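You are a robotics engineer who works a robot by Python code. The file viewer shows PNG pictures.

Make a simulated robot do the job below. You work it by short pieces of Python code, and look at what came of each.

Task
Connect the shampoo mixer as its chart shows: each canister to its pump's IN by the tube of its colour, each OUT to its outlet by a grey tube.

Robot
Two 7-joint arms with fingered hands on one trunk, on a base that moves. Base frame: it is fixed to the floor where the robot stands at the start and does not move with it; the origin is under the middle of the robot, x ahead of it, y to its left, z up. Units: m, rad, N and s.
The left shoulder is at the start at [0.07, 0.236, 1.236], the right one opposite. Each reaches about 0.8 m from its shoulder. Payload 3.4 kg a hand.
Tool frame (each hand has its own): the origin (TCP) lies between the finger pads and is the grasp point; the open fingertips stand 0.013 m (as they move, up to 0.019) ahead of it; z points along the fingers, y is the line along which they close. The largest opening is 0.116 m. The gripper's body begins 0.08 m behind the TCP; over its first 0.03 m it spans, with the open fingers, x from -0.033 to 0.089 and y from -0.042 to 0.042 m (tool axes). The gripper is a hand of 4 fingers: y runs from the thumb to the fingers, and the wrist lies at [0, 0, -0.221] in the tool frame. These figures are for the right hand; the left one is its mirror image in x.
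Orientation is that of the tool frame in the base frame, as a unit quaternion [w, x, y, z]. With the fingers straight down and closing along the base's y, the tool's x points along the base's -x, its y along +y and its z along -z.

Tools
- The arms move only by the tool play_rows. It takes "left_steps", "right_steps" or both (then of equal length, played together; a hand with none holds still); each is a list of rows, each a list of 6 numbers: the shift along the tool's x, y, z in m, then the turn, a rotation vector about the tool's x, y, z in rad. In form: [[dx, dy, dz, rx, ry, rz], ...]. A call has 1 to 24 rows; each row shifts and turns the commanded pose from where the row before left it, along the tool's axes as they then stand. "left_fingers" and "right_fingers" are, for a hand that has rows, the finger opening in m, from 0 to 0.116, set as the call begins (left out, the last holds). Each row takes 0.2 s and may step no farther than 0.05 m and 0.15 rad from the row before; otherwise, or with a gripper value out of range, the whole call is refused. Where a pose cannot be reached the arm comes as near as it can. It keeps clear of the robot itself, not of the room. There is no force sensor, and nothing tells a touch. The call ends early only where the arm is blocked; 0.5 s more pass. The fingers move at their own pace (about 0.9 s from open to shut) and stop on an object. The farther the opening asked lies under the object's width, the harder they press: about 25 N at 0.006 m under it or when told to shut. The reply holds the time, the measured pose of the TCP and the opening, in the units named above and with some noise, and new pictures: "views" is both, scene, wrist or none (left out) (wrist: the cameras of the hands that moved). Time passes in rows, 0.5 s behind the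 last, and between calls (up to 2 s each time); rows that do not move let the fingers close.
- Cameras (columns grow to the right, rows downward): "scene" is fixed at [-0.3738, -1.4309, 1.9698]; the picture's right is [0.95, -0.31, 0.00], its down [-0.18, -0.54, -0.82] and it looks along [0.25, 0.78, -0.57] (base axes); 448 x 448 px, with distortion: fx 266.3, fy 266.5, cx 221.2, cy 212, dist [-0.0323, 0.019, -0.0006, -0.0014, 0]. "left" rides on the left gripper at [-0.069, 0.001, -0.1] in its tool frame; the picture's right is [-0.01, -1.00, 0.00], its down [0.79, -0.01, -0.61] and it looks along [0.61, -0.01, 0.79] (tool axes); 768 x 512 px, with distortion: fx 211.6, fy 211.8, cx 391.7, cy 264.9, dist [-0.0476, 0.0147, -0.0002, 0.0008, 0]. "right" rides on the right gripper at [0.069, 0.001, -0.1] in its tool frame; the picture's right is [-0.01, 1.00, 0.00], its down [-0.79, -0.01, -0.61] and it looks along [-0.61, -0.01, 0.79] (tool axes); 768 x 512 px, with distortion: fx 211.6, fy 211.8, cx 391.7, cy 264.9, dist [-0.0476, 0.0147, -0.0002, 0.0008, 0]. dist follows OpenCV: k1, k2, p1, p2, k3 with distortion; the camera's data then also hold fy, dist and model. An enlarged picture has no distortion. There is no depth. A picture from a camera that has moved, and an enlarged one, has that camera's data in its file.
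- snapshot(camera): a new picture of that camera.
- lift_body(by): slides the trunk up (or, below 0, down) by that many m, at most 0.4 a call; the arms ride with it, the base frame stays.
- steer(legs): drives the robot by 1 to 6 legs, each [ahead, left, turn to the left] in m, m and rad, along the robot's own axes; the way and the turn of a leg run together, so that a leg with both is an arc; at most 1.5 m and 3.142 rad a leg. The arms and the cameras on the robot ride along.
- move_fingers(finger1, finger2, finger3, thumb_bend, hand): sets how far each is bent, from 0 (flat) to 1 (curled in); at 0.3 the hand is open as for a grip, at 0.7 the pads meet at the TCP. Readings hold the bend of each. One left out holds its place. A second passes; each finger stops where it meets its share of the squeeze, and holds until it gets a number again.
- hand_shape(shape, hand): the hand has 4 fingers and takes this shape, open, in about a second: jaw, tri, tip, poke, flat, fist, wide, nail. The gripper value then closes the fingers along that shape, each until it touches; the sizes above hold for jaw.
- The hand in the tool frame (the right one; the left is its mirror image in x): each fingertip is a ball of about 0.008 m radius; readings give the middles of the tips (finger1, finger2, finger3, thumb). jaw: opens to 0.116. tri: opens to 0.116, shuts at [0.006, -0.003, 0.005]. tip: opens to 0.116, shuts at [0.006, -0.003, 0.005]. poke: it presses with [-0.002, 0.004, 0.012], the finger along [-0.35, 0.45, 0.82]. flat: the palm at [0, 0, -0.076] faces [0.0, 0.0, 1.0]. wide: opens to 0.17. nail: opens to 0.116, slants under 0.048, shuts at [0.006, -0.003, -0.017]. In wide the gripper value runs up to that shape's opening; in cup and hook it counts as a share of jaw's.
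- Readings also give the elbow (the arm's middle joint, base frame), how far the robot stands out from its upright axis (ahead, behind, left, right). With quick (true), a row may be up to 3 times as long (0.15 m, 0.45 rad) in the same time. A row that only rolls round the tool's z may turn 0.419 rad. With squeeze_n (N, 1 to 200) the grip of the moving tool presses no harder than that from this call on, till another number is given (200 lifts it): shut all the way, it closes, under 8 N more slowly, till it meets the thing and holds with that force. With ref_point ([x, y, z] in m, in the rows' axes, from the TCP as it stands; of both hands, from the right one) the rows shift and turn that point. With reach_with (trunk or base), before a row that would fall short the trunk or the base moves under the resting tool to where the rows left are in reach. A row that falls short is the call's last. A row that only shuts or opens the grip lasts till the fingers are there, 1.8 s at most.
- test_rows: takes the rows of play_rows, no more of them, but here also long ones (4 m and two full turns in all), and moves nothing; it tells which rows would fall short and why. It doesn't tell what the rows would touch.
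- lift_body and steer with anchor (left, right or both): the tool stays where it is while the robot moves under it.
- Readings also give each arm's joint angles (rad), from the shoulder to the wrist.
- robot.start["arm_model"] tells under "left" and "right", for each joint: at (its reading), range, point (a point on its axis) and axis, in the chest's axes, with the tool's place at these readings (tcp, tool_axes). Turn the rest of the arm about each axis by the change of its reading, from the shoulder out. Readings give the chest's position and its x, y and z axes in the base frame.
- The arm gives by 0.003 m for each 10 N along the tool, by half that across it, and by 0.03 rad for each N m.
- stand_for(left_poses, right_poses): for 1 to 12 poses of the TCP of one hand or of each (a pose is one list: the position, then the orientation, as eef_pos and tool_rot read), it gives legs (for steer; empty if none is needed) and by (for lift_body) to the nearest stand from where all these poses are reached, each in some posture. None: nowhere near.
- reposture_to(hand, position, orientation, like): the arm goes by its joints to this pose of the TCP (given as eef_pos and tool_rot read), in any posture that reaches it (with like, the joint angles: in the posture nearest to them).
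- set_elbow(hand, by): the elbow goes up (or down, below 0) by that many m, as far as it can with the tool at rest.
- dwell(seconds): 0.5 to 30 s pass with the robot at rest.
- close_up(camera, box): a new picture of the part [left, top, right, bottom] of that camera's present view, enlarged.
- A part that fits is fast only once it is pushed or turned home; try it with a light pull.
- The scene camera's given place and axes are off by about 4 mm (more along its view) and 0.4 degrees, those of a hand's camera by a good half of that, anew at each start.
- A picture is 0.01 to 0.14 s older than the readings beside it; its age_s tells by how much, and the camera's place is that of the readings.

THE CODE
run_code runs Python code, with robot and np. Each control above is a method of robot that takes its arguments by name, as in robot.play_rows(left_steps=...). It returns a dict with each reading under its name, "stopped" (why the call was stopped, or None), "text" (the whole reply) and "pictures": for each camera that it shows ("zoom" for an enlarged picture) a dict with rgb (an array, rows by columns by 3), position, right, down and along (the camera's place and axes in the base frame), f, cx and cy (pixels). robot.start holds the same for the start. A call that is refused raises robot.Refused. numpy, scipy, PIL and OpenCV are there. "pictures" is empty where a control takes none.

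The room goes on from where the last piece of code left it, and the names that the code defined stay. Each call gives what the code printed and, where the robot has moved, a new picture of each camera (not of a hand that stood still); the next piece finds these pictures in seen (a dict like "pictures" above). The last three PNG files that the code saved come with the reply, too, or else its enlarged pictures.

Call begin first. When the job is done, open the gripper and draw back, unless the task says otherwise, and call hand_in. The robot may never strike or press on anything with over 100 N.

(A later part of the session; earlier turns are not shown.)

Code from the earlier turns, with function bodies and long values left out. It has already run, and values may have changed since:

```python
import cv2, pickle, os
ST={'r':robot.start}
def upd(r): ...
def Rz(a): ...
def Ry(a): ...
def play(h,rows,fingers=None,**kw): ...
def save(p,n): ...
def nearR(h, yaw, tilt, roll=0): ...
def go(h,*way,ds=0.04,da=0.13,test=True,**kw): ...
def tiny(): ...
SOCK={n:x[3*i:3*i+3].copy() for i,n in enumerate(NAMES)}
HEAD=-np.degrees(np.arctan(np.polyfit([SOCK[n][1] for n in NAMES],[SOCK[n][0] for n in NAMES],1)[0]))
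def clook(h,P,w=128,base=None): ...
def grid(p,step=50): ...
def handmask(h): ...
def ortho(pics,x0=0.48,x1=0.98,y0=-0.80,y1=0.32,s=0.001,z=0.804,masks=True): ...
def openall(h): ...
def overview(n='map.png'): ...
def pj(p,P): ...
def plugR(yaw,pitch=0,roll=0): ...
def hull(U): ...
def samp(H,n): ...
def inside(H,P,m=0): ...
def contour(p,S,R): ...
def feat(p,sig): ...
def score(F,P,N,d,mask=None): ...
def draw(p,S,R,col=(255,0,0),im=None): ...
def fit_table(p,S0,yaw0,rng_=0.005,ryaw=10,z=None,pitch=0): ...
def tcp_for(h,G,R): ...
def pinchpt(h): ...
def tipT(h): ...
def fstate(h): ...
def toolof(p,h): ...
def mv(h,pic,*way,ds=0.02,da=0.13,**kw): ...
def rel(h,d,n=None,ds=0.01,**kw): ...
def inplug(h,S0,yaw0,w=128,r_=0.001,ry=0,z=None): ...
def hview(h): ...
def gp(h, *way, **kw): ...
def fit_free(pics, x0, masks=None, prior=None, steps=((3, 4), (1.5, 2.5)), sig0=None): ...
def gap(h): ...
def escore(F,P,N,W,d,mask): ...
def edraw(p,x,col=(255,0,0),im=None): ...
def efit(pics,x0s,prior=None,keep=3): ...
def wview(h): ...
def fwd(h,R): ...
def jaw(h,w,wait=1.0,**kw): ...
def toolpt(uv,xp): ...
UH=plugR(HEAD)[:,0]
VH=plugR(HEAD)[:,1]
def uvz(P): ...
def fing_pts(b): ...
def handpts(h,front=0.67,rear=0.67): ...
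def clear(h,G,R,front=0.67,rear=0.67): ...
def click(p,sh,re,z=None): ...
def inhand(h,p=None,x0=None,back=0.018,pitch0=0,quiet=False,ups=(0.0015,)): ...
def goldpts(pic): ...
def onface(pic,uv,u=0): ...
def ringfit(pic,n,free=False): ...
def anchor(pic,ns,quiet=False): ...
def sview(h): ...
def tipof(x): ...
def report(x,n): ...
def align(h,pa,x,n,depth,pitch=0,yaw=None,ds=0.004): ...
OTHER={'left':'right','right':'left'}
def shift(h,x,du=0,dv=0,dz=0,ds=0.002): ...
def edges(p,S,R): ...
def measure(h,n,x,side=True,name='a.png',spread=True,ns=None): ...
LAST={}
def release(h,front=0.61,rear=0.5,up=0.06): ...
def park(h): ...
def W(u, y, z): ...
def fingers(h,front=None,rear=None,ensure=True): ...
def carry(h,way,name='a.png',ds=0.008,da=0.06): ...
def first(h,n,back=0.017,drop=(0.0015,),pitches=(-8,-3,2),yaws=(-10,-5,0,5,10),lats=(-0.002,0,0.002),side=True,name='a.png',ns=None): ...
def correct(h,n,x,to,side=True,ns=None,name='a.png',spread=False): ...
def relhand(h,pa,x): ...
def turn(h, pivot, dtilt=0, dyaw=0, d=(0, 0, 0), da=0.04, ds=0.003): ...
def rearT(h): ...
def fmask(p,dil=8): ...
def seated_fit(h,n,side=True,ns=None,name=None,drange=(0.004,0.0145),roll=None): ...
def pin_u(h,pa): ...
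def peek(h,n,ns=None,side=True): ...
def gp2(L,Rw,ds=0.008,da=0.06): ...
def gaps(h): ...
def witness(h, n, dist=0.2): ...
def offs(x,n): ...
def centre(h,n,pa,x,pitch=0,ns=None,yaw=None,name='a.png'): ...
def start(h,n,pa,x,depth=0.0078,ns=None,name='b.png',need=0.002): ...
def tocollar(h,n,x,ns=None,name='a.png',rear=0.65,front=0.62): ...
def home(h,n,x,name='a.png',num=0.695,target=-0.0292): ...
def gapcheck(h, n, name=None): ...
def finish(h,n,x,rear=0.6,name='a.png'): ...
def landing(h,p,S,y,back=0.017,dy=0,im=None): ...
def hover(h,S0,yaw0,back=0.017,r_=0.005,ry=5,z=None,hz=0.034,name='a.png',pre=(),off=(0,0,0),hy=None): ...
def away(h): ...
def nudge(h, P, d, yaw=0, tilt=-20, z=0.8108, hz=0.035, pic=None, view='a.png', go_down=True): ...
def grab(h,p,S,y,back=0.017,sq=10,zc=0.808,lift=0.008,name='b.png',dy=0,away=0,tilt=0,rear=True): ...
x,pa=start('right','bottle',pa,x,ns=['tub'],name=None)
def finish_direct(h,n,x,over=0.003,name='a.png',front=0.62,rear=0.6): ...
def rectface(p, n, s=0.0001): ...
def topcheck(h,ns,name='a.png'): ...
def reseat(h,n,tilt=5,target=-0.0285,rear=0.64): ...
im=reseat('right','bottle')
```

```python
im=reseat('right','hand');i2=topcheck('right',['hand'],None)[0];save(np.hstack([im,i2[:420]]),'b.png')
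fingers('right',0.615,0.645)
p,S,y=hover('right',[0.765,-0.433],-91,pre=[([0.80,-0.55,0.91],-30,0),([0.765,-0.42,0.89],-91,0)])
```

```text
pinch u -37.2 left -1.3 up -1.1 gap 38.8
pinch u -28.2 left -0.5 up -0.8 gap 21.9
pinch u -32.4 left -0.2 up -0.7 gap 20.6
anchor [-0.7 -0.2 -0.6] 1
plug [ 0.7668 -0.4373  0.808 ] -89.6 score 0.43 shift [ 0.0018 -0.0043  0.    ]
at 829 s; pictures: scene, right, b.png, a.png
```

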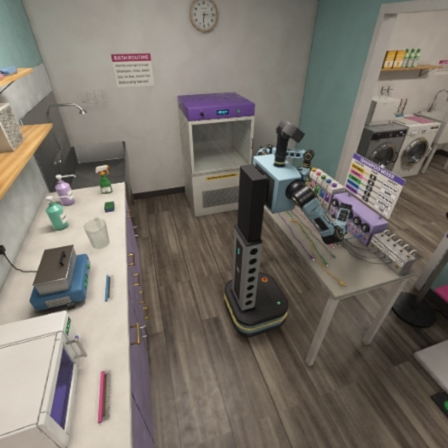

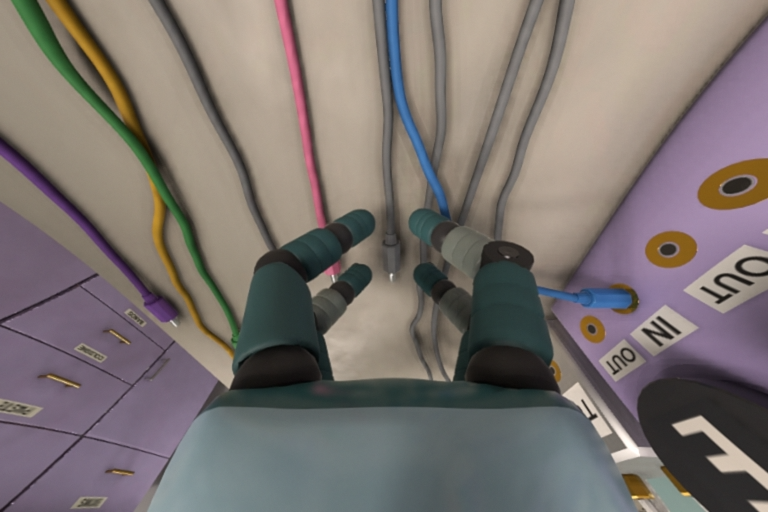

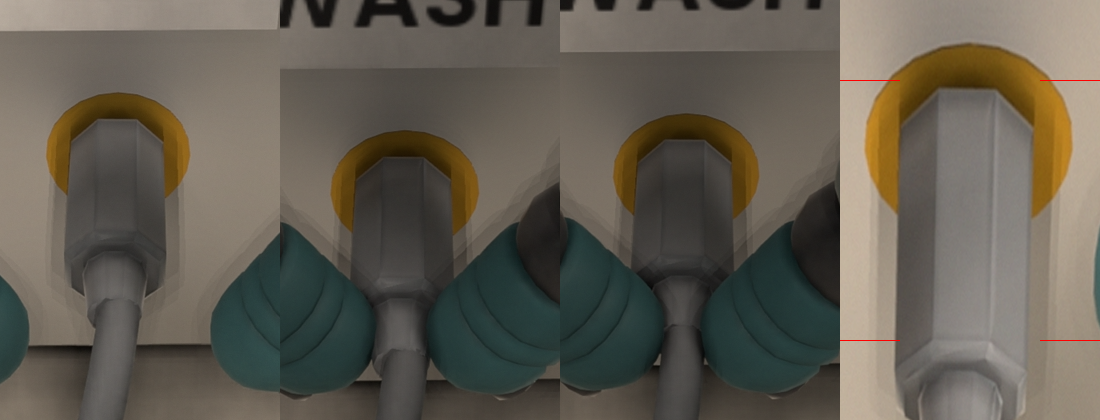

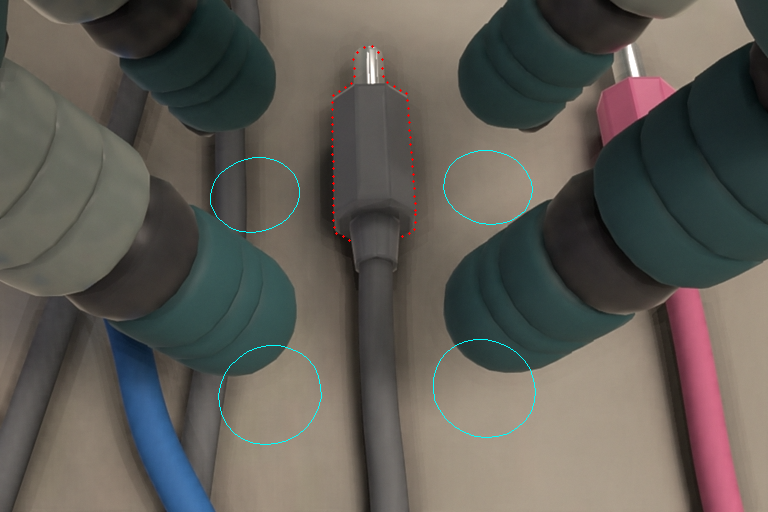

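```python
def grab(h,p,S,y,back=0.017,sq=10,zc=0.808,lift=0.008,name='b.png',dy=0,away=0,tilt=0,rear=True,side=0,zmax=0.8162):
    R=nearR(h,y+dy,tilt);ax=plugR(y)[:,0];lat=plugR(y)[:,1];G=S-back*ax;G[2]=zc
    pt,Rt=toolof(p,h);z0=(pt+Rt@tipT(h))[2];G1=G+side*lat
    way=[(tcp_for(h,[G1[0],G1[1],min(z0,zc+0.019)],R),R),(tcp_for(h,G1+[0,0,0.002],R),R)]
    if side: way.append((tcp_for(h,G+[0,0,0.002],R),R))
    way.append((tcp_for(h,G,R),R))
    mv(h,p,*way,ds=0.005,squeeze_n=sq);upd(robot.dwell(seconds=0.5))
    b1=wview(h);pt,Rt=toolof(b1,h);z1=(pt+Rt@tipT(h))[2]+0.0045
    if z1>zmax:
        print('stands too high',z1);rel(h,[0,0,0.006]);save(b1,name or 'b.png');return False
    fingers(h,0.70,None,ensure=False);b2=wview(h);z2=toolof(b2,h)[0][2]
    if rear: jaw(h,0.0,squeeze_n=sq)
    b3=wview(h);z3=toolof(b3,h)[0][2]
    rel(h,np.array([0,0,lift])-away*UH,ds=0.004);upd(robot.dwell(seconds=0.5));b4=wview(h);fstate(h);print('tcp z',round(z1,4),round(z2,4),round(z3,4),'gaps',gaps(h))
    if name: save(np.hstack([b['rgb'][:,244:524] for b in (b1,b3,b4)]),name)
    return gap(h)>0.0228
fingers('right',0.63,0.645)
ok=grab('right',p,S,y,back=0.018,side=-0.0015)
if ok: ok=carry('right',[([0.772,-0.48,0.828],-88,0),([0.795,-0.53,0.838],-62,0),([0.83,-0.548,0.846],-30,0),([0.868,-0.543,0.848],HEAD,2)])
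```

```text
right bend [0.7, 0.66, 0.68, 0.7] tips [[0.0187, 0.0067, 0.005], [-0.0189, 0.0136, 0.0048], [-0.0192, -0.0104, 0.0046], [0.0194, -0.0089, 0.0051]]
tcp z 0.8144 0.8145 0.8148 gaps (np.float64(0.024), np.float64(0.0156))
gaps 0.0240 0.0156 | gaps 0.0240 0.0156 | gaps 0.0240 0.0156 | gaps 0.0240 0.0156 |
at 851 s; pictures: scene, right, b.png, a.png
```

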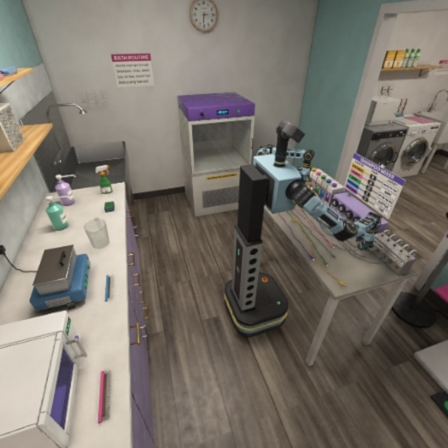

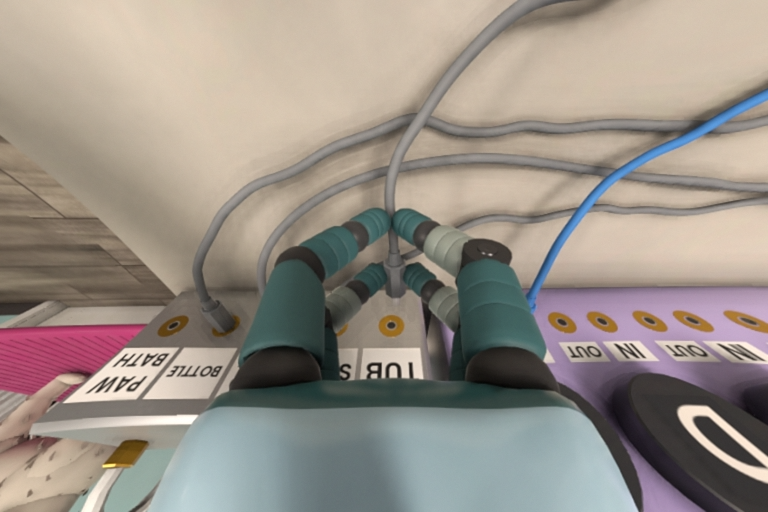

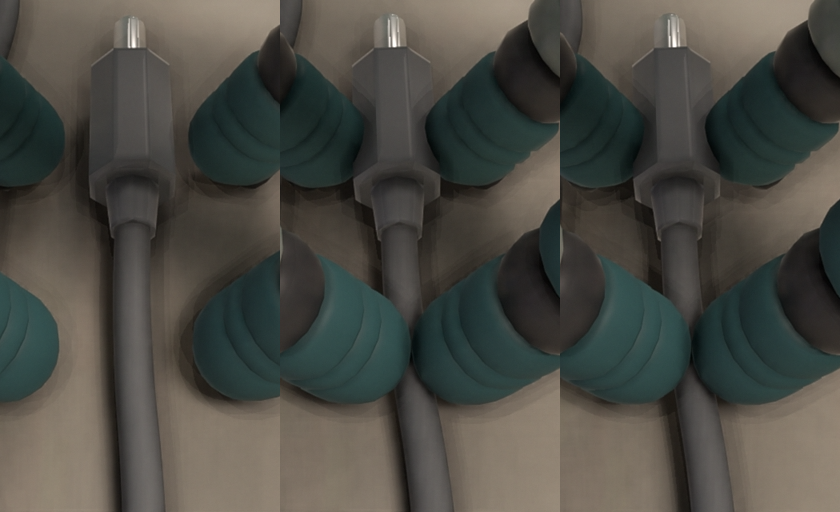

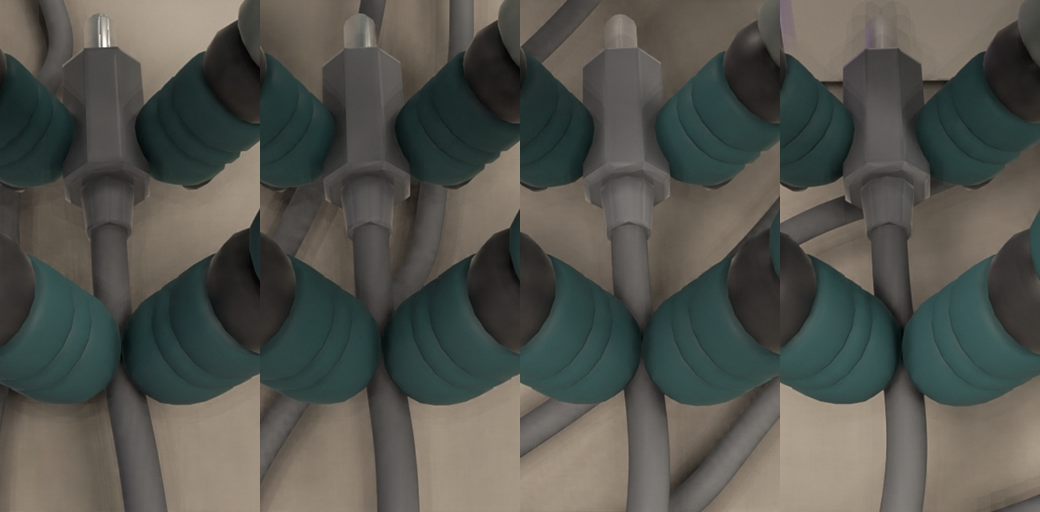

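```python
def start2(h,n,pa,x,depth=0.0095,need=0.002,level=True):
    d=offs(x,n);pt,Rt=toolof(pa,h);G0=pt+Rt@tipT(h);u0=uvz(G0)[0,0];fw=fwd(h,Rt);yaw=np.degrees(np.arctan2(fw[1],fw[0]))
    dz=0.022*np.sin(np.radians(max(x[4]-2,0))) if level else 0
    G=G0+(min(depth,0.0085)-d[0])*UH+[0,0,dz]
    for dt in np.arange(0,12.1,1):
        c_=clear(h,G,Rz(yaw)@Ry(-dt)@Rz(-yaw)@Rt)
        if c_[1]>=need: break
    print('extra tilt',dt,c_,'raise %.1f'%(dz*1e3));assert c_[1]>0.001
    shift(h,x,0.0005,-0.6*d[1],-0.6*d[2]);shift(h,x,0.004-d[0])
    turn(h,tipT(h),dtilt=dt,d=0.002*UH+[0,0,dz],ds=0.001,da=0.02)
    shift(h,x,depth-0.0065)
    im=peek(h,n);pa=anchor(sview(h),[n],True);dep=d[0]+pin_u(h,pa)[0]-u0;print('depth by travel %.1f'%(dep*1e3),gaps(h))
    return im,dep
def approach(h,n,pitch=1,dist=0.20,ns=None,side=True,**kw):
    if side: witness(OTHER[h],n,dist)
    x,pa=first(h,n,ns=ns,name=None,**kw);i0=LAST['im'][:420,:680]
    x,pa=centre(h,n,pa,x,pitch=pitch,ns=ns,name=None);i1=LAST['im']
    d=offs(x,n);save(np.hstack([i0,i1]),'a.png')
    if np.hypot(d[1],d[2])<0.0012:
        im,dep=start2(h,n,pa,x);save(im,'b.png')
    return x,pa
x,pa=approach('right','tub',ns=['Eo'])
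```

```text
tip depth -29.5 left 3.2 up 1.5 mm; yaw err 2.1 pitch 2.1 roll 3
rel. hand: yaw 2.0 pitch 0.1 | pinch back 15.8 side -3.0 above axis 1.3 mm, score 0.363
clear ('pump', np.float64(0.021))
tip depth -5.8 left 1.5 up 0.2 mm; yaw err -0.6 pitch 0.8 roll -4
tip depth -2.9 left 0.5 up 0.5 mm; yaw err -0.1 pitch 1.2 roll -1
(np.float64(0.024), np.float64(0.0156))
extra tilt 0.0 ('mixer', np.float64(0.0076)) raise 0.0
pinch u -22.9 left -3.5 up 1.0 gap 24.0
depth by travel 6.5 (np.float64(0.024), np.float64(0.0156))
at 885 s; pictures: scene, right, left, a.png, b.png
```

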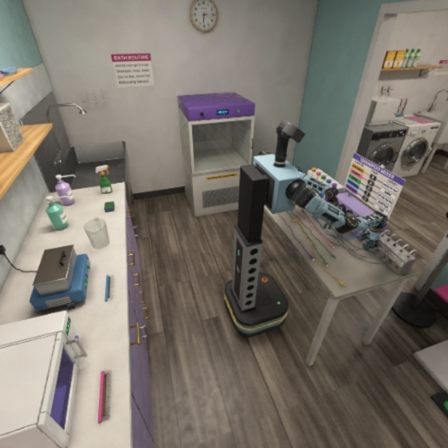

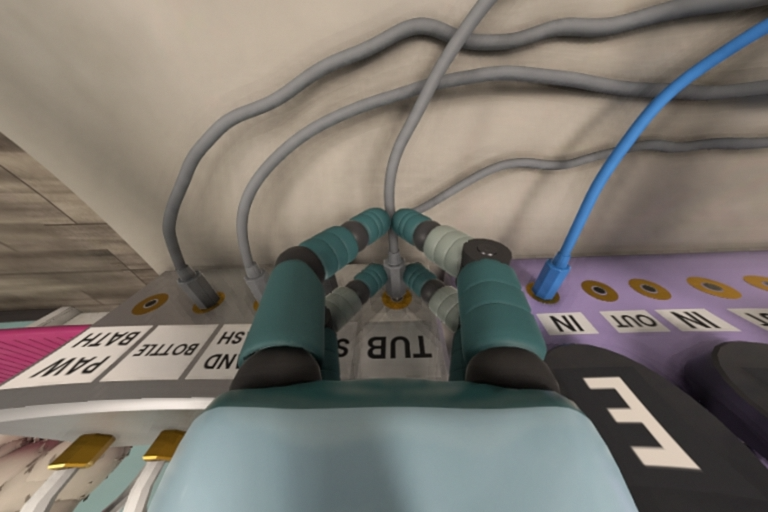

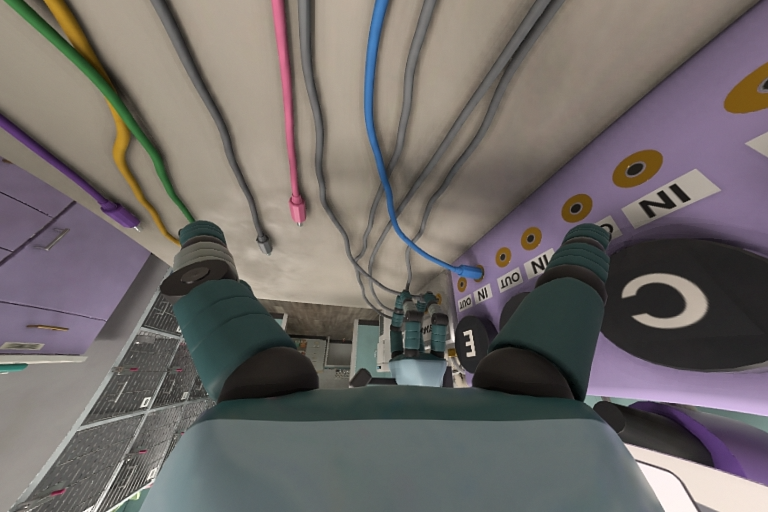

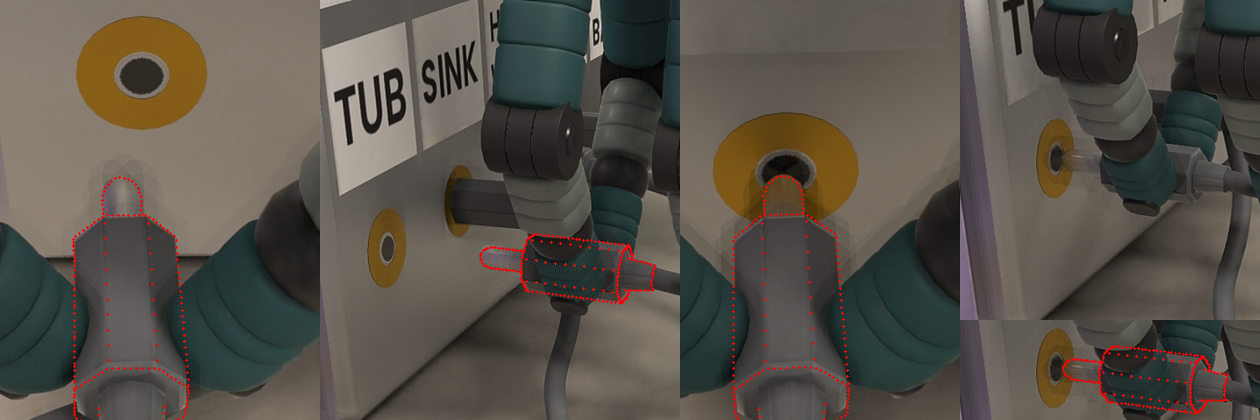

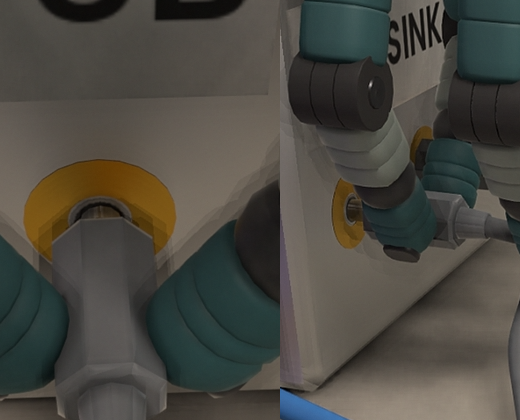

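```python
def pinoff(h,n):
    pa=anchor(sview(h),[n],True);return pin_u(h,pa)-uvz(SOCK[n])[0],pa
def complete(h,n,more=0.0035,tilt=None,rear=0.645,front=0.62,name='a.png',target=-0.0287,dz=-0.001,lift=True):
    x=np.zeros(6)
    if more: shift(h,x,more,ds=0.001)
    i0=peek(h,n,side=False)
    shift(h,x,-0.0015)
    fingers(h,front,rear,ensure=False)
    g,pa=pinoff(h,n);pt,Rt=toolof(pa,h);fw=fwd(h,Rt);t0=np.degrees(np.arcsin(fw[2]));y0=np.degrees(np.arctan2(fw[1],fw[0]))
    if tilt is None: tilt=11 if len(n)==2 else 7
    shift(h,x,-0.008,-0.7*g[1],0)
    g,pa=pinoff(h,n)
    turn(h,tipT(h),dtilt=tilt-t0,dyaw=HEAD-y0,d=(-0.041-g[0])*UH-g[1]*VH+[0,0,dz-g[2]])
    g,pa=pinoff(h,n)
    if np.hypot(g[1],g[2]-dz)>0.0012: shift(h,x,0,-0.8*g[1],0.8*(dz-g[2]))
    i1=peek(h,n,side=False);save(np.hstack([i0,i1]),name)
    return np.hstack([i0,i1])
def pushhome(h,n,target=-0.0287,dz=-0.0007,name='b.png',rear=None):
    x=np.zeros(6);fingers(h,0.695,None,ensure=False)
    for k in range(8):
        g,pa=pinoff(h,n)
        if g[0]>target or gap(h)>0.0228: break
        shift(h,x,min(0.004,target-g[0]+0.0012),-0.4*g[1],0.4*(dz-g[2]))
    i1=peek(h,n,side=False);g,pa=pinoff(h,n);shift(h,x,-0.007 if g[0]<-0.026 else -0.004);i2=peek(h,n,side=False)
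    fingers(h,0.62,rear,ensure=False);rel(h,-0.005*UH+[0,0,0.014],ds=0.004);rel(h,-0.010*UH+[0,0,0.025],ds=0.012);upd(robot.dwell(seconds=0.5))
    p=anchor(clook(h,SOCK[n]-0.015*UH,128),[n]);im=np.hstack([i1,i2,rectface(p,n)[:420]])
    if name: save(im,name)
    return im
_=complete('right','tub')
```

```text
pinch u -20.5 left -3.4 up 1.1 gap 24.0
pinch u -42.2 left -0.1 up -1.0 gap 38.5
at 895 s; pictures: scene, right, a.png
```

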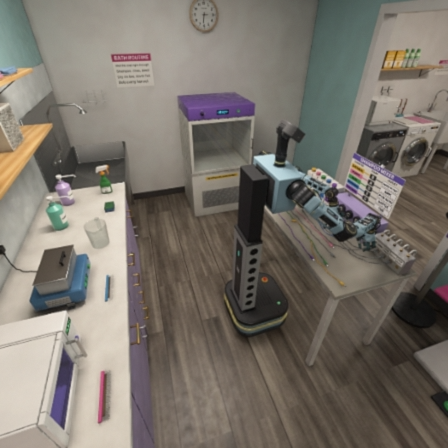

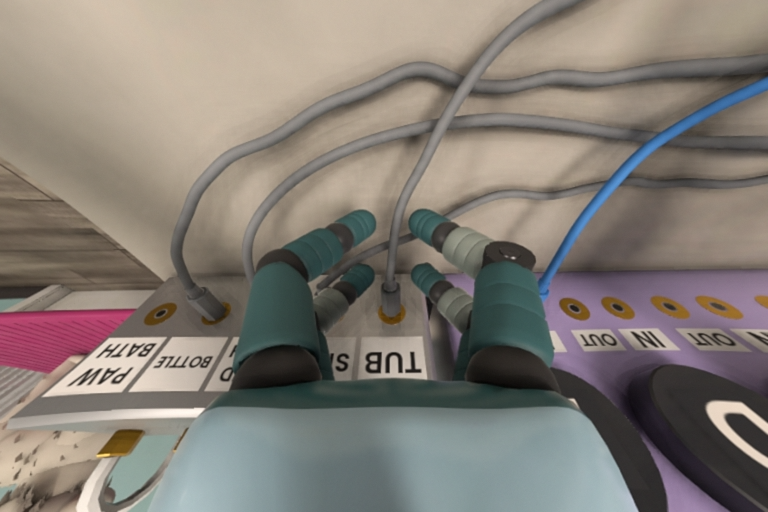

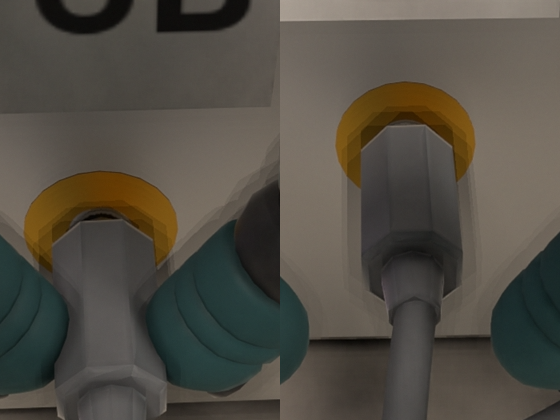

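```python
_=pushhome('right','tub')
away('left');fingers('right',0.615,0.635)
p,S,y=hover('right',[0.665,-0.519],-91,pre=[([0.80,-0.54,0.91],-30,0),([0.67,-0.51,0.89],-91,0)])
```

```text
pinch u -31.6 left 0.1 up -0.1 gap 23.1
pinch u -36.1 left 0.7 up -0.8 gap 21.2
anchor [0.1 1.  0.1] 1
plug [ 0.6658 -0.5158  0.808 ] -91.1 score 0.39 shift [0.0008 0.0032 0.    ]
at 921 s; pictures: scene, right, left, b.png, a.png
```

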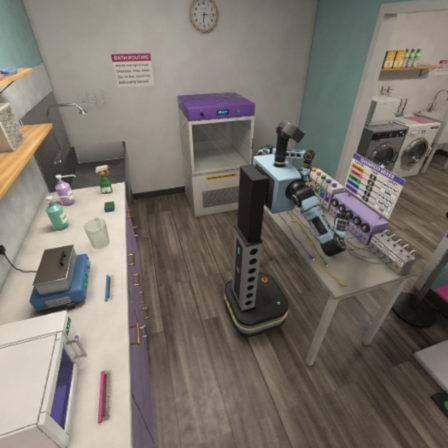

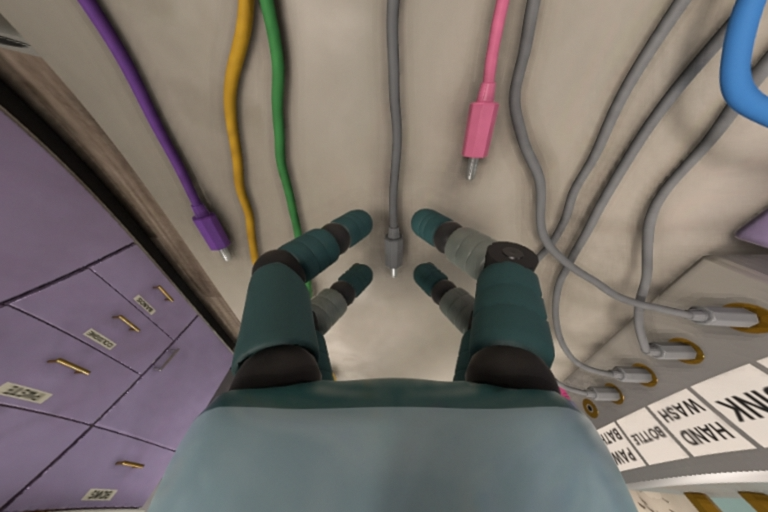

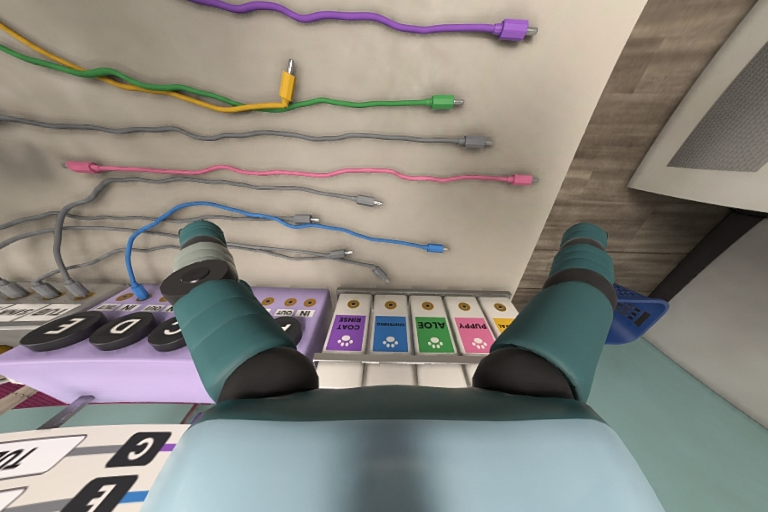

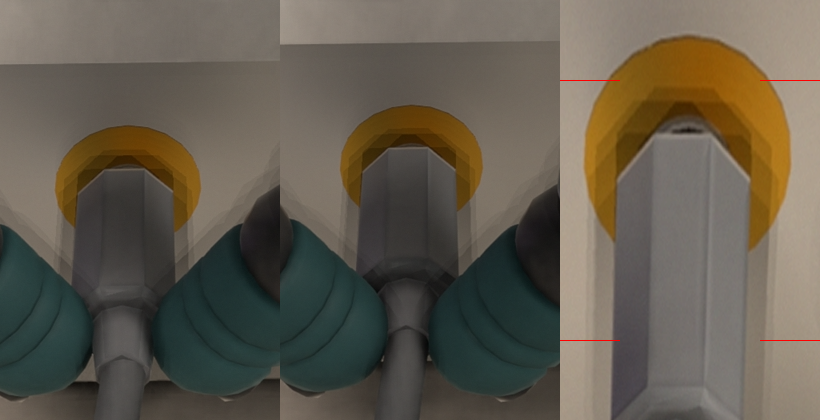

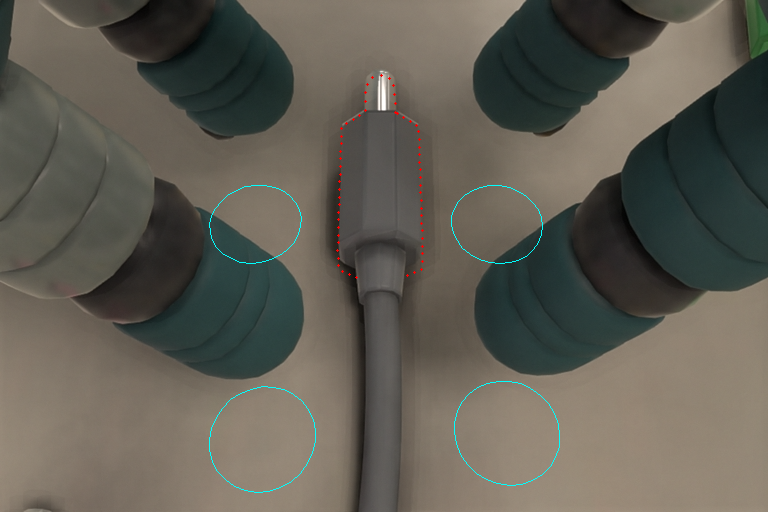

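```python
def tocollar2(h,n,u=-0.041,tilt=None,rear=0.645,front=0.625,dz=-0.001,pre=()):
    if tilt is None: tilt=11 if len(n)==2 else 7
    fingers(h,front,rear);G=SOCK[n]+u*UH
    gp(h,*pre,(G+[0,0,0.03],HEAD,tilt),ds=0.02);upd(robot.dwell(seconds=0.5))
    pa=anchor(clook(h,SOCK[n]-0.015*UH,128),[n],True);R=nearR(h,HEAD,tilt)
    mv(h,pa,(tcp_for(h,G+[0,0,0.015],R),R),(tcp_for(h,G+[0,0,dz],R),R),ds=0.005);upd(robot.dwell(seconds=0.5))
    g,pa=pinoff(h,n)
    if np.hypot(g[1],g[2]-dz)>0.0012: shift(h,np.zeros(6),0,-0.8*g[1],0.8*(dz-g[2]))
    return peek(h,n,side=False)
def topgap(p,n):
    # distance of the plug's top front edge from the face, from the rectified picture
    im=rectface(p,n).astype(np.float32)[:200,118:142].mean(1)+5
    f=(im[:,0]-im[:,2])/(im[:,0]+im[:,2]);return im,f
def pushhome(h,n,target=-0.029,dz=-0.0007,name='b.png',rear=None,num=0.715,sq=20):
    x=np.zeros(6);play(h,[[0]*6],squeeze_n=sq);fingers(h,num,None,ensure=False);fstate(h);log=[]
    for k in range(8):
        g,pa=pinoff(h,n);log.append((round(g[0]*1e3,1),round(gap(h)*1e3,1)))
        if g[0]>target or gap(h)>0.0235: break
        shift(h,x,min(0.004,target-g[0]+0.0015),-0.4*g[1],0.4*(dz-g[2]))
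    print([(float(a),float(b)) for a,b in log])
    i1=peek(h,n,side=False);g,pa=pinoff(h,n);shift(h,x,-0.005 if g[0]<-0.026 else -0.003,squeeze_n=10) if False else shift(h,x,-0.005 if g[0]<-0.026 else -0.003);i2=peek(h,n,side=False)
    fingers(h,0.62,rear,ensure=False);rel(h,-0.005*UH+[0,0,0.014],ds=0.004,squeeze_n=10);rel(h,-0.010*UH+[0,0,0.025],ds=0.012);upd(robot.dwell(seconds=0.5))
    p=anchor(clook(h,SOCK[n]-0.015*UH,128),[n],True);im=np.hstack([i1,i2,rectface(p,n)[:420]])
    if name: save(im,name)
    return im
i0=tocollar2('right','tub',pre=[([0.70,-0.52,0.90],-60,0),([0.82,-0.54,0.90],HEAD,7)])
im=pushhome('right','tub',name=None);save(np.hstack([i0,im]),'a.png')
```

```text
pinch u -40.6 left -0.8 up -1.6 gap 40.2
right bend [0.64, 0.69, 0.69, 0.64] tips [[0.0191, 0.0162, 0.0052], [-0.0188, 0.01, 0.0054], [-0.0196, -0.0102, 0.0049], [0.0177, -0.0166, 0.005]]
[(-40.7, 20.2), (-38.6, 20.2), (-35.4, 17.6), (-30.9, 17.6), (-29.5, 17.8), (-29.3, 17.8), (-29.8, 18.8), (-27.9, 20.6)]
pinch u -27.9 left -0.3 up -1.6 gap 20.6
pinch u -29.8 left -0.4 up -0.7 gap 19.1
at 949 s; pictures: scene, right, a.png
```

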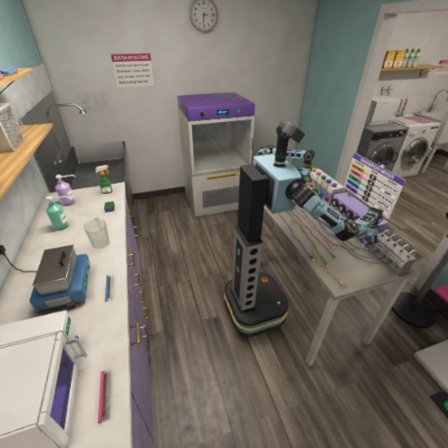

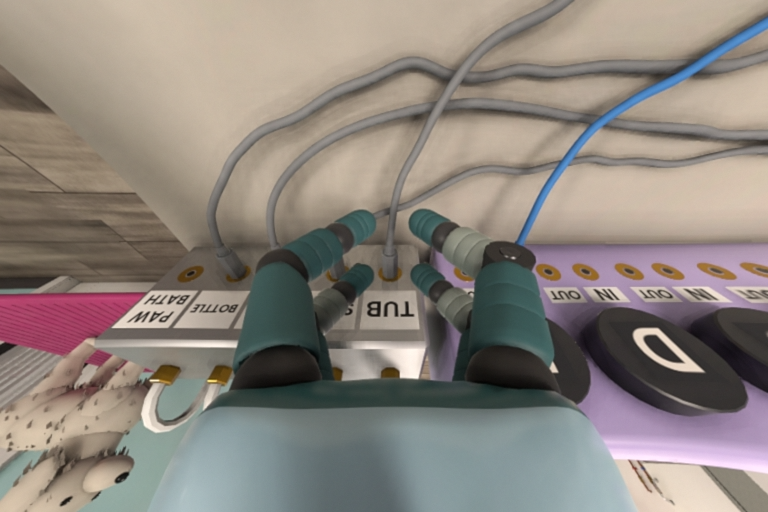

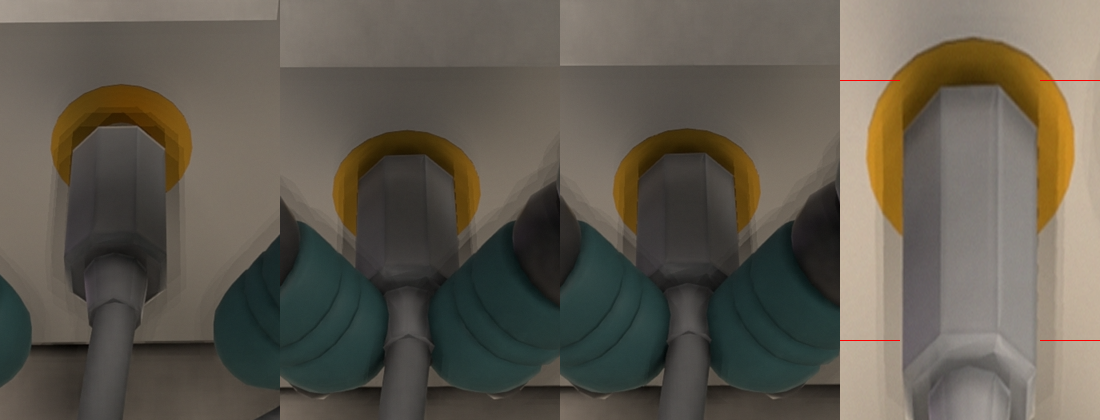

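```python
tiny()
```

```text
at 949 s; pictures: t.png
```

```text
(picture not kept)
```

```python
tiny()
```

```text
at 949 s; pictures: t.png
```

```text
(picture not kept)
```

```python
tiny()
```

```text
at 949 s; pictures: t.png
```

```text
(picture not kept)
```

```python
away('right')
fingers('right',0,0)
ps=overview()
print(ST['r']['text'][:1500])
```

```text
time: 959.0
left_eef_pos: [0.7291, 0.0212, 1.0282]
left_tool_rot: [0.001, 0.999, 0.003, -0.043]
left_gripper_width: 0.1691
left_shape: fingers
left_bend: [0.01, 0.0, 0.0, 0.0]
left_fingertips: [[-0.0194, 0.0917, -0.0113], [0.0186, 0.0914, -0.0123], [0.0194, -0.0946, -0.0141], [-0.0182, -0.0924, -0.0111]]
left_joint angles: [1.138, 1.068, -1.141, 1.934, 1.459, -1.74, -0.747]
left_elbow: [0.5159, 0.2204, 1.2217]
right_eef_pos: [0.7309, -0.5207, 1.0316]
right_tool_rot: [-0.043, 0.0, 0.999, 0.005]
right_gripper_width: 0.1722
right_shape: fingers
right_bend: [0.0, 0.0, 0.0, 0.01]
right_fingertips: [[0.0186, 0.0946, -0.0143], [-0.0191, 0.0944, -0.0141], [-0.019, -0.0949, -0.0143], [0.0179, -0.0922, -0.0115]]
right_joint angles: [0.871, 1.012, -0.803, 1.923, 1.351, -1.88, -0.815]
right_elbow: [0.5081, -0.7004, 1.1865]
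trunk travel left (down, up): [-0.781, 0.159]
robot x, y, heading: [0.3028, -0.2442, -0.001]
stands out: [0.501, 0.263, 0.535, 0.533]
chest position: [0.305, -0.2427, 1.2744]
chest axes: [[1.0, 0.0007, -0.0025], [-0.0007, 1.0, 0.0], [0.0025, 0.0, 1.0]]
at 959 s; pictures: scene, right, map.png
```

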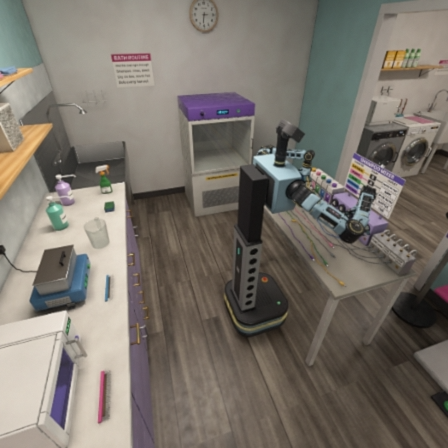

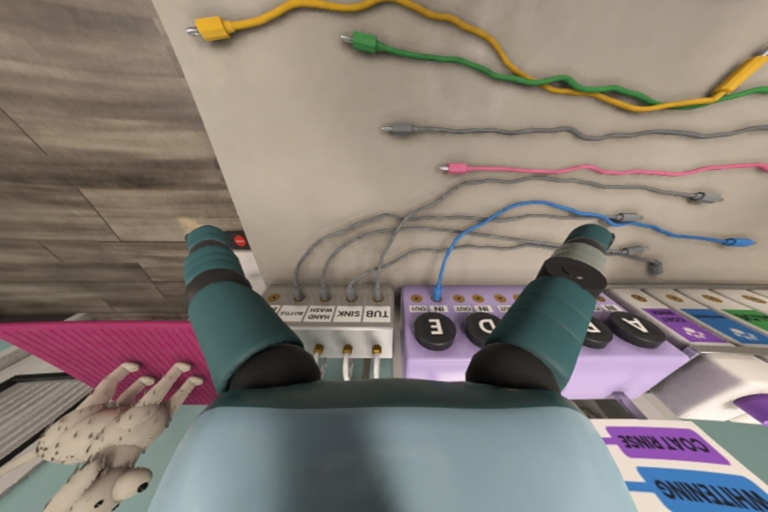

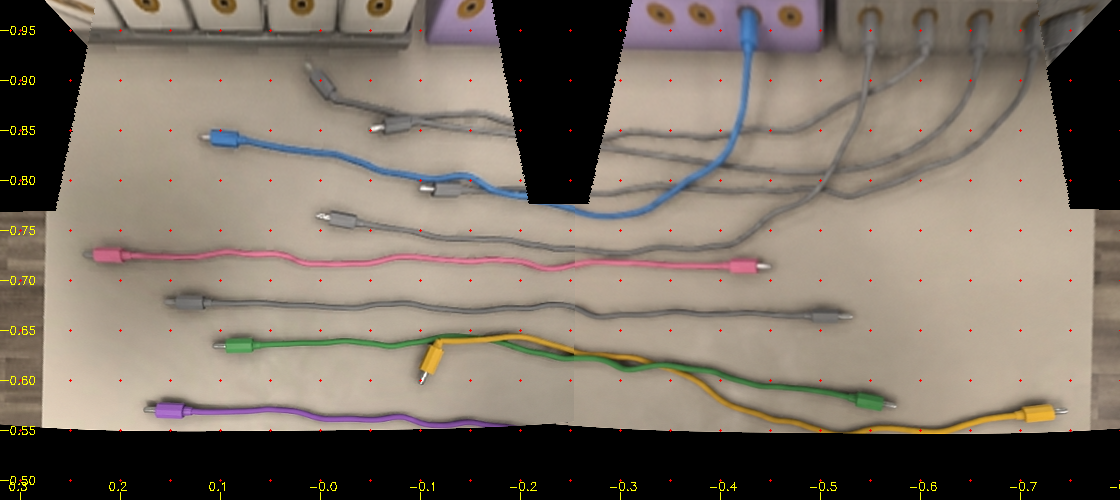

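```python
fingers('right',0.62,0.64)
p,S,y=hover('right',(0.666,-0.516),-91,back=0.0175,pre=[(np.array([0.68,-0.50,0.93]),-60,0)])
```

```text
plug [ 0.6663 -0.5157  0.808 ] -90.9 score 0.38 shift [0.0003 0.0003 0.    ]
at 970 s; pictures: scene, right, a.png
```

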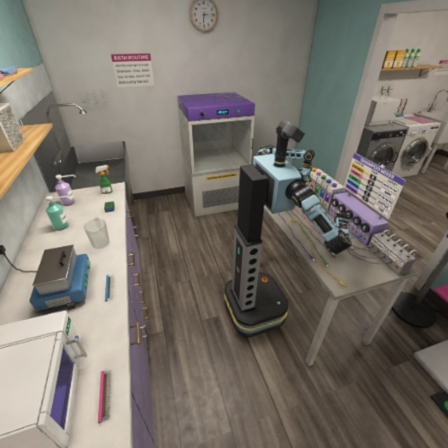

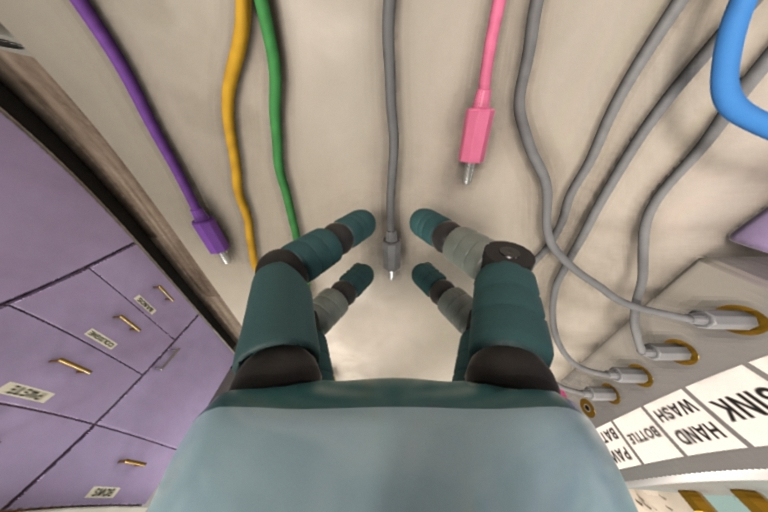

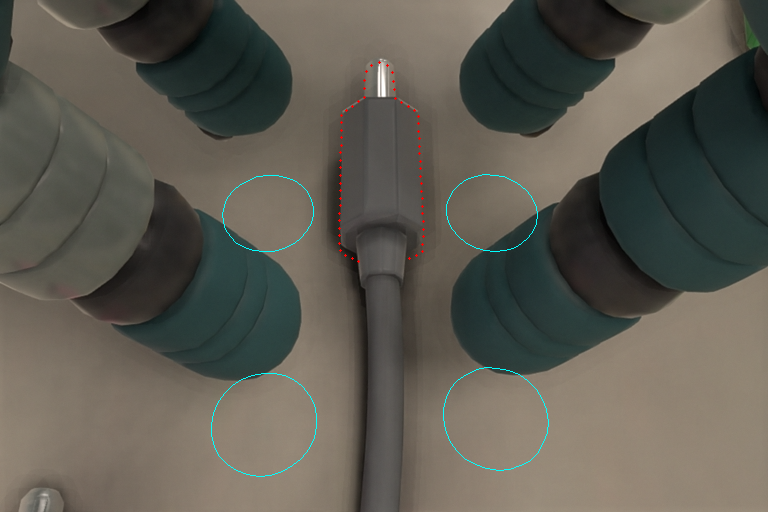

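```python
ok=grab('right',p,S,y,back=0.017);print(ok)
```

```text
right bend [0.7, 0.66, 0.67, 0.7] tips [[0.0193, 0.0067, 0.0058], [-0.0183, 0.0128, 0.0047], [-0.0188, -0.0122, 0.0045], [0.018, -0.0084, 0.006]]
tcp z 0.814 0.8153 0.8154 gaps (np.float64(0.025), np.float64(0.0151))
True
at 979 s; pictures: scene, right, b.png
```

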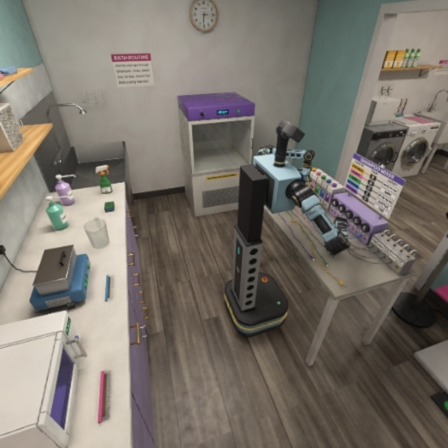

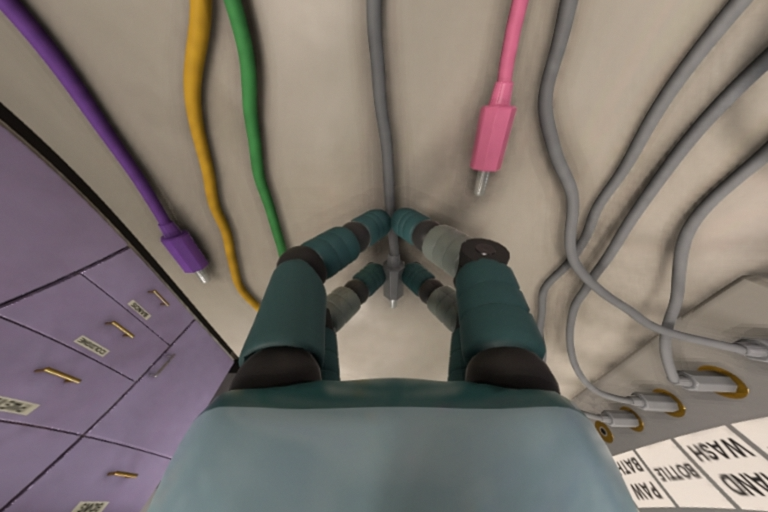

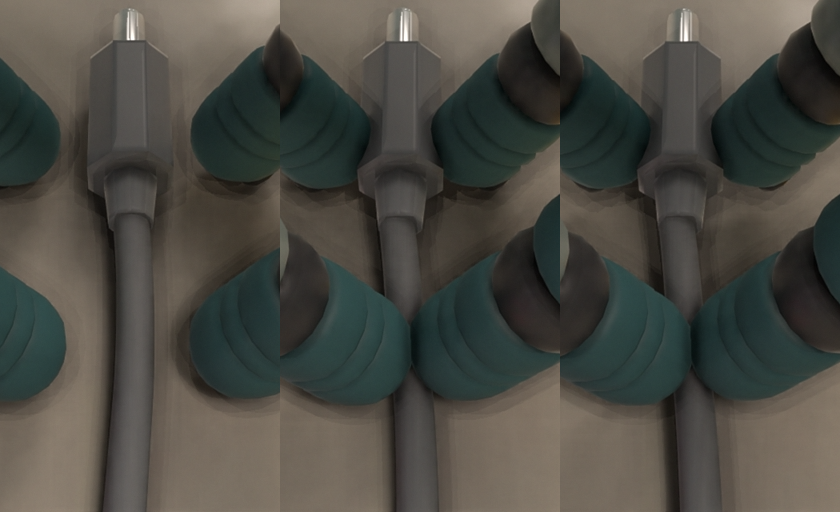

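```python
h='right'
b0=wview(h)
fingers(h,None,0.65,ensure=False);b1=wview(h);print(gaps(h))
fingers(h,None,0.70,ensure=False);b2=wview(h);print(gaps(h));fstate(h)
save(np.hstack([b['rgb'][:,244:524] for b in (b0,b1,b2)]),'a.png')
```

```text
(np.float64(0.0254), np.float64(0.0278))
(np.float64(0.0254), np.float64(0.0182))
right bend [0.7, 0.66, 0.67, 0.7] tips [[0.0186, 0.0092, 0.0045], [-0.0183, 0.0128, 0.0047], [-0.0187, -0.0126, 0.0054], [0.0181, -0.009, 0.005]]
at 982 s; pictures: scene, a.png
```

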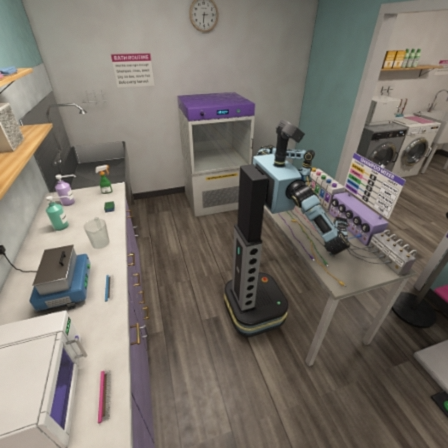

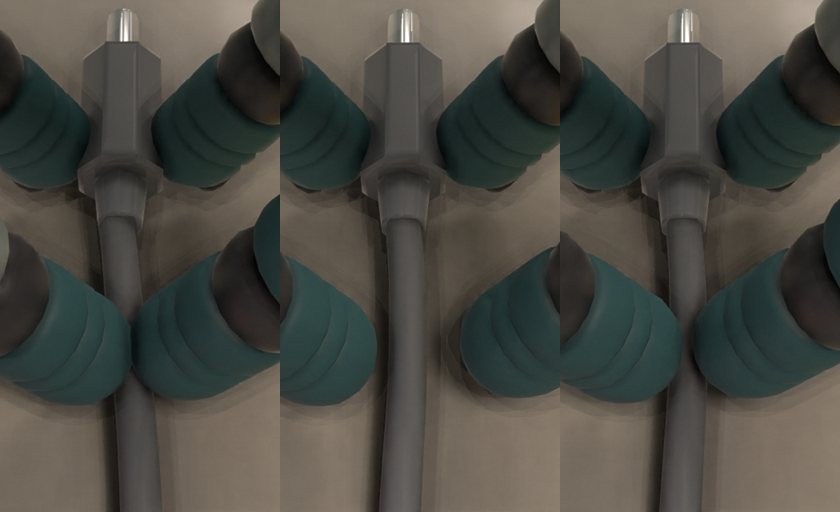

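```python
fingers(h,None,0.655,ensure=False)
turn(h,tipT(h),dtilt=6,d=(0,0,-0.002))
b0=wview(h)
jaw(h,0.0,squeeze_n=10);b1=wview(h);print(gaps(h))
rel(h,[0,0,0.015],ds=0.004);upd(robot.dwell(seconds=0.5));b2=wview(h);print(gaps(h));fstate(h)
save(np.hstack([b['rgb'][:,244:524] for b in (b0,b1,b2)]),'a.png')
```

```text
(np.float64(0.0255), np.float64(0.0158))
(np.float64(0.0255), np.float64(0.0158))
right bend [0.69, 0.66, 0.67, 0.7] tips [[0.0187, 0.0084, 0.0059], [-0.0187, 0.0132, 0.005], [-0.0192, -0.0123, 0.0051], [0.0177, -0.0074, 0.0051]]
at 989 s; pictures: scene, right, a.png
```

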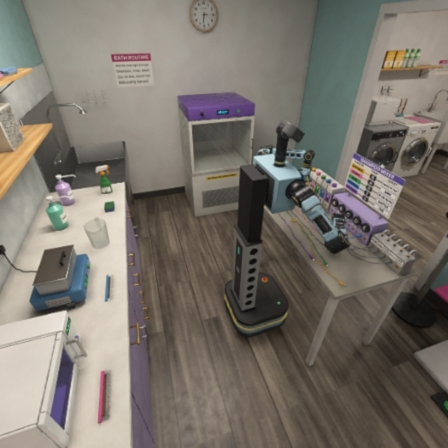

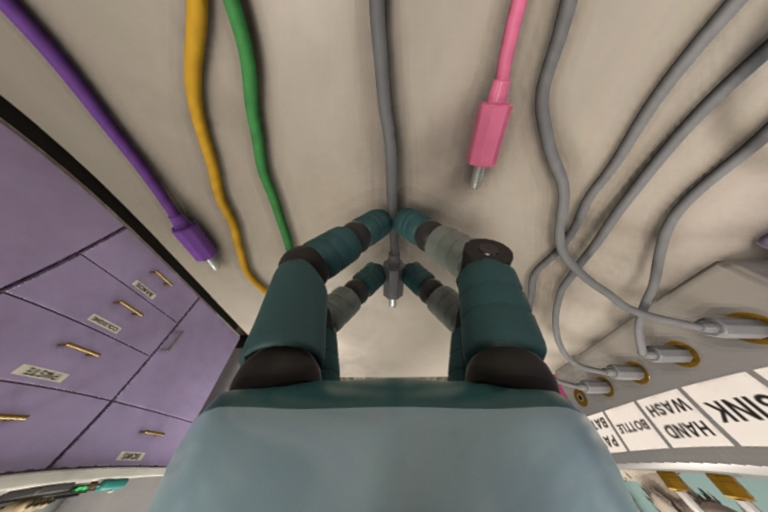

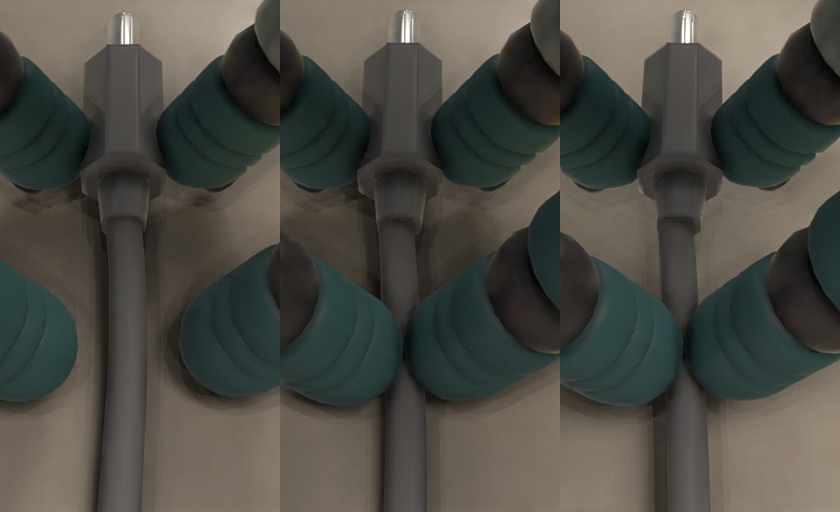

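```python
n='paw';Gf=SOCK[n]-0.058*UH;Gf[2]=0.848
ok=carry(h,[(np.array([0.67,-0.56,0.85]),-88,4),(np.array([0.70,-0.66,0.86]),-70,3),(np.array([0.77,-0.725,0.865]),-38,3),(np.array([0.83,-0.736,0.858]),-12,2),(Gf,HEAD,2)])
print(ok,gaps(h))
```

```text
gaps 0.0255 0.0158 | gaps 0.0255 0.0158 | gaps 0.0255 0.0158 | gaps 0.0255 0.0158 | gaps 0.0255 0.0158 | 
True (np.float64(0.0255), np.float64(0.0158))
at 1002 s; pictures: scene, right, a.png
```

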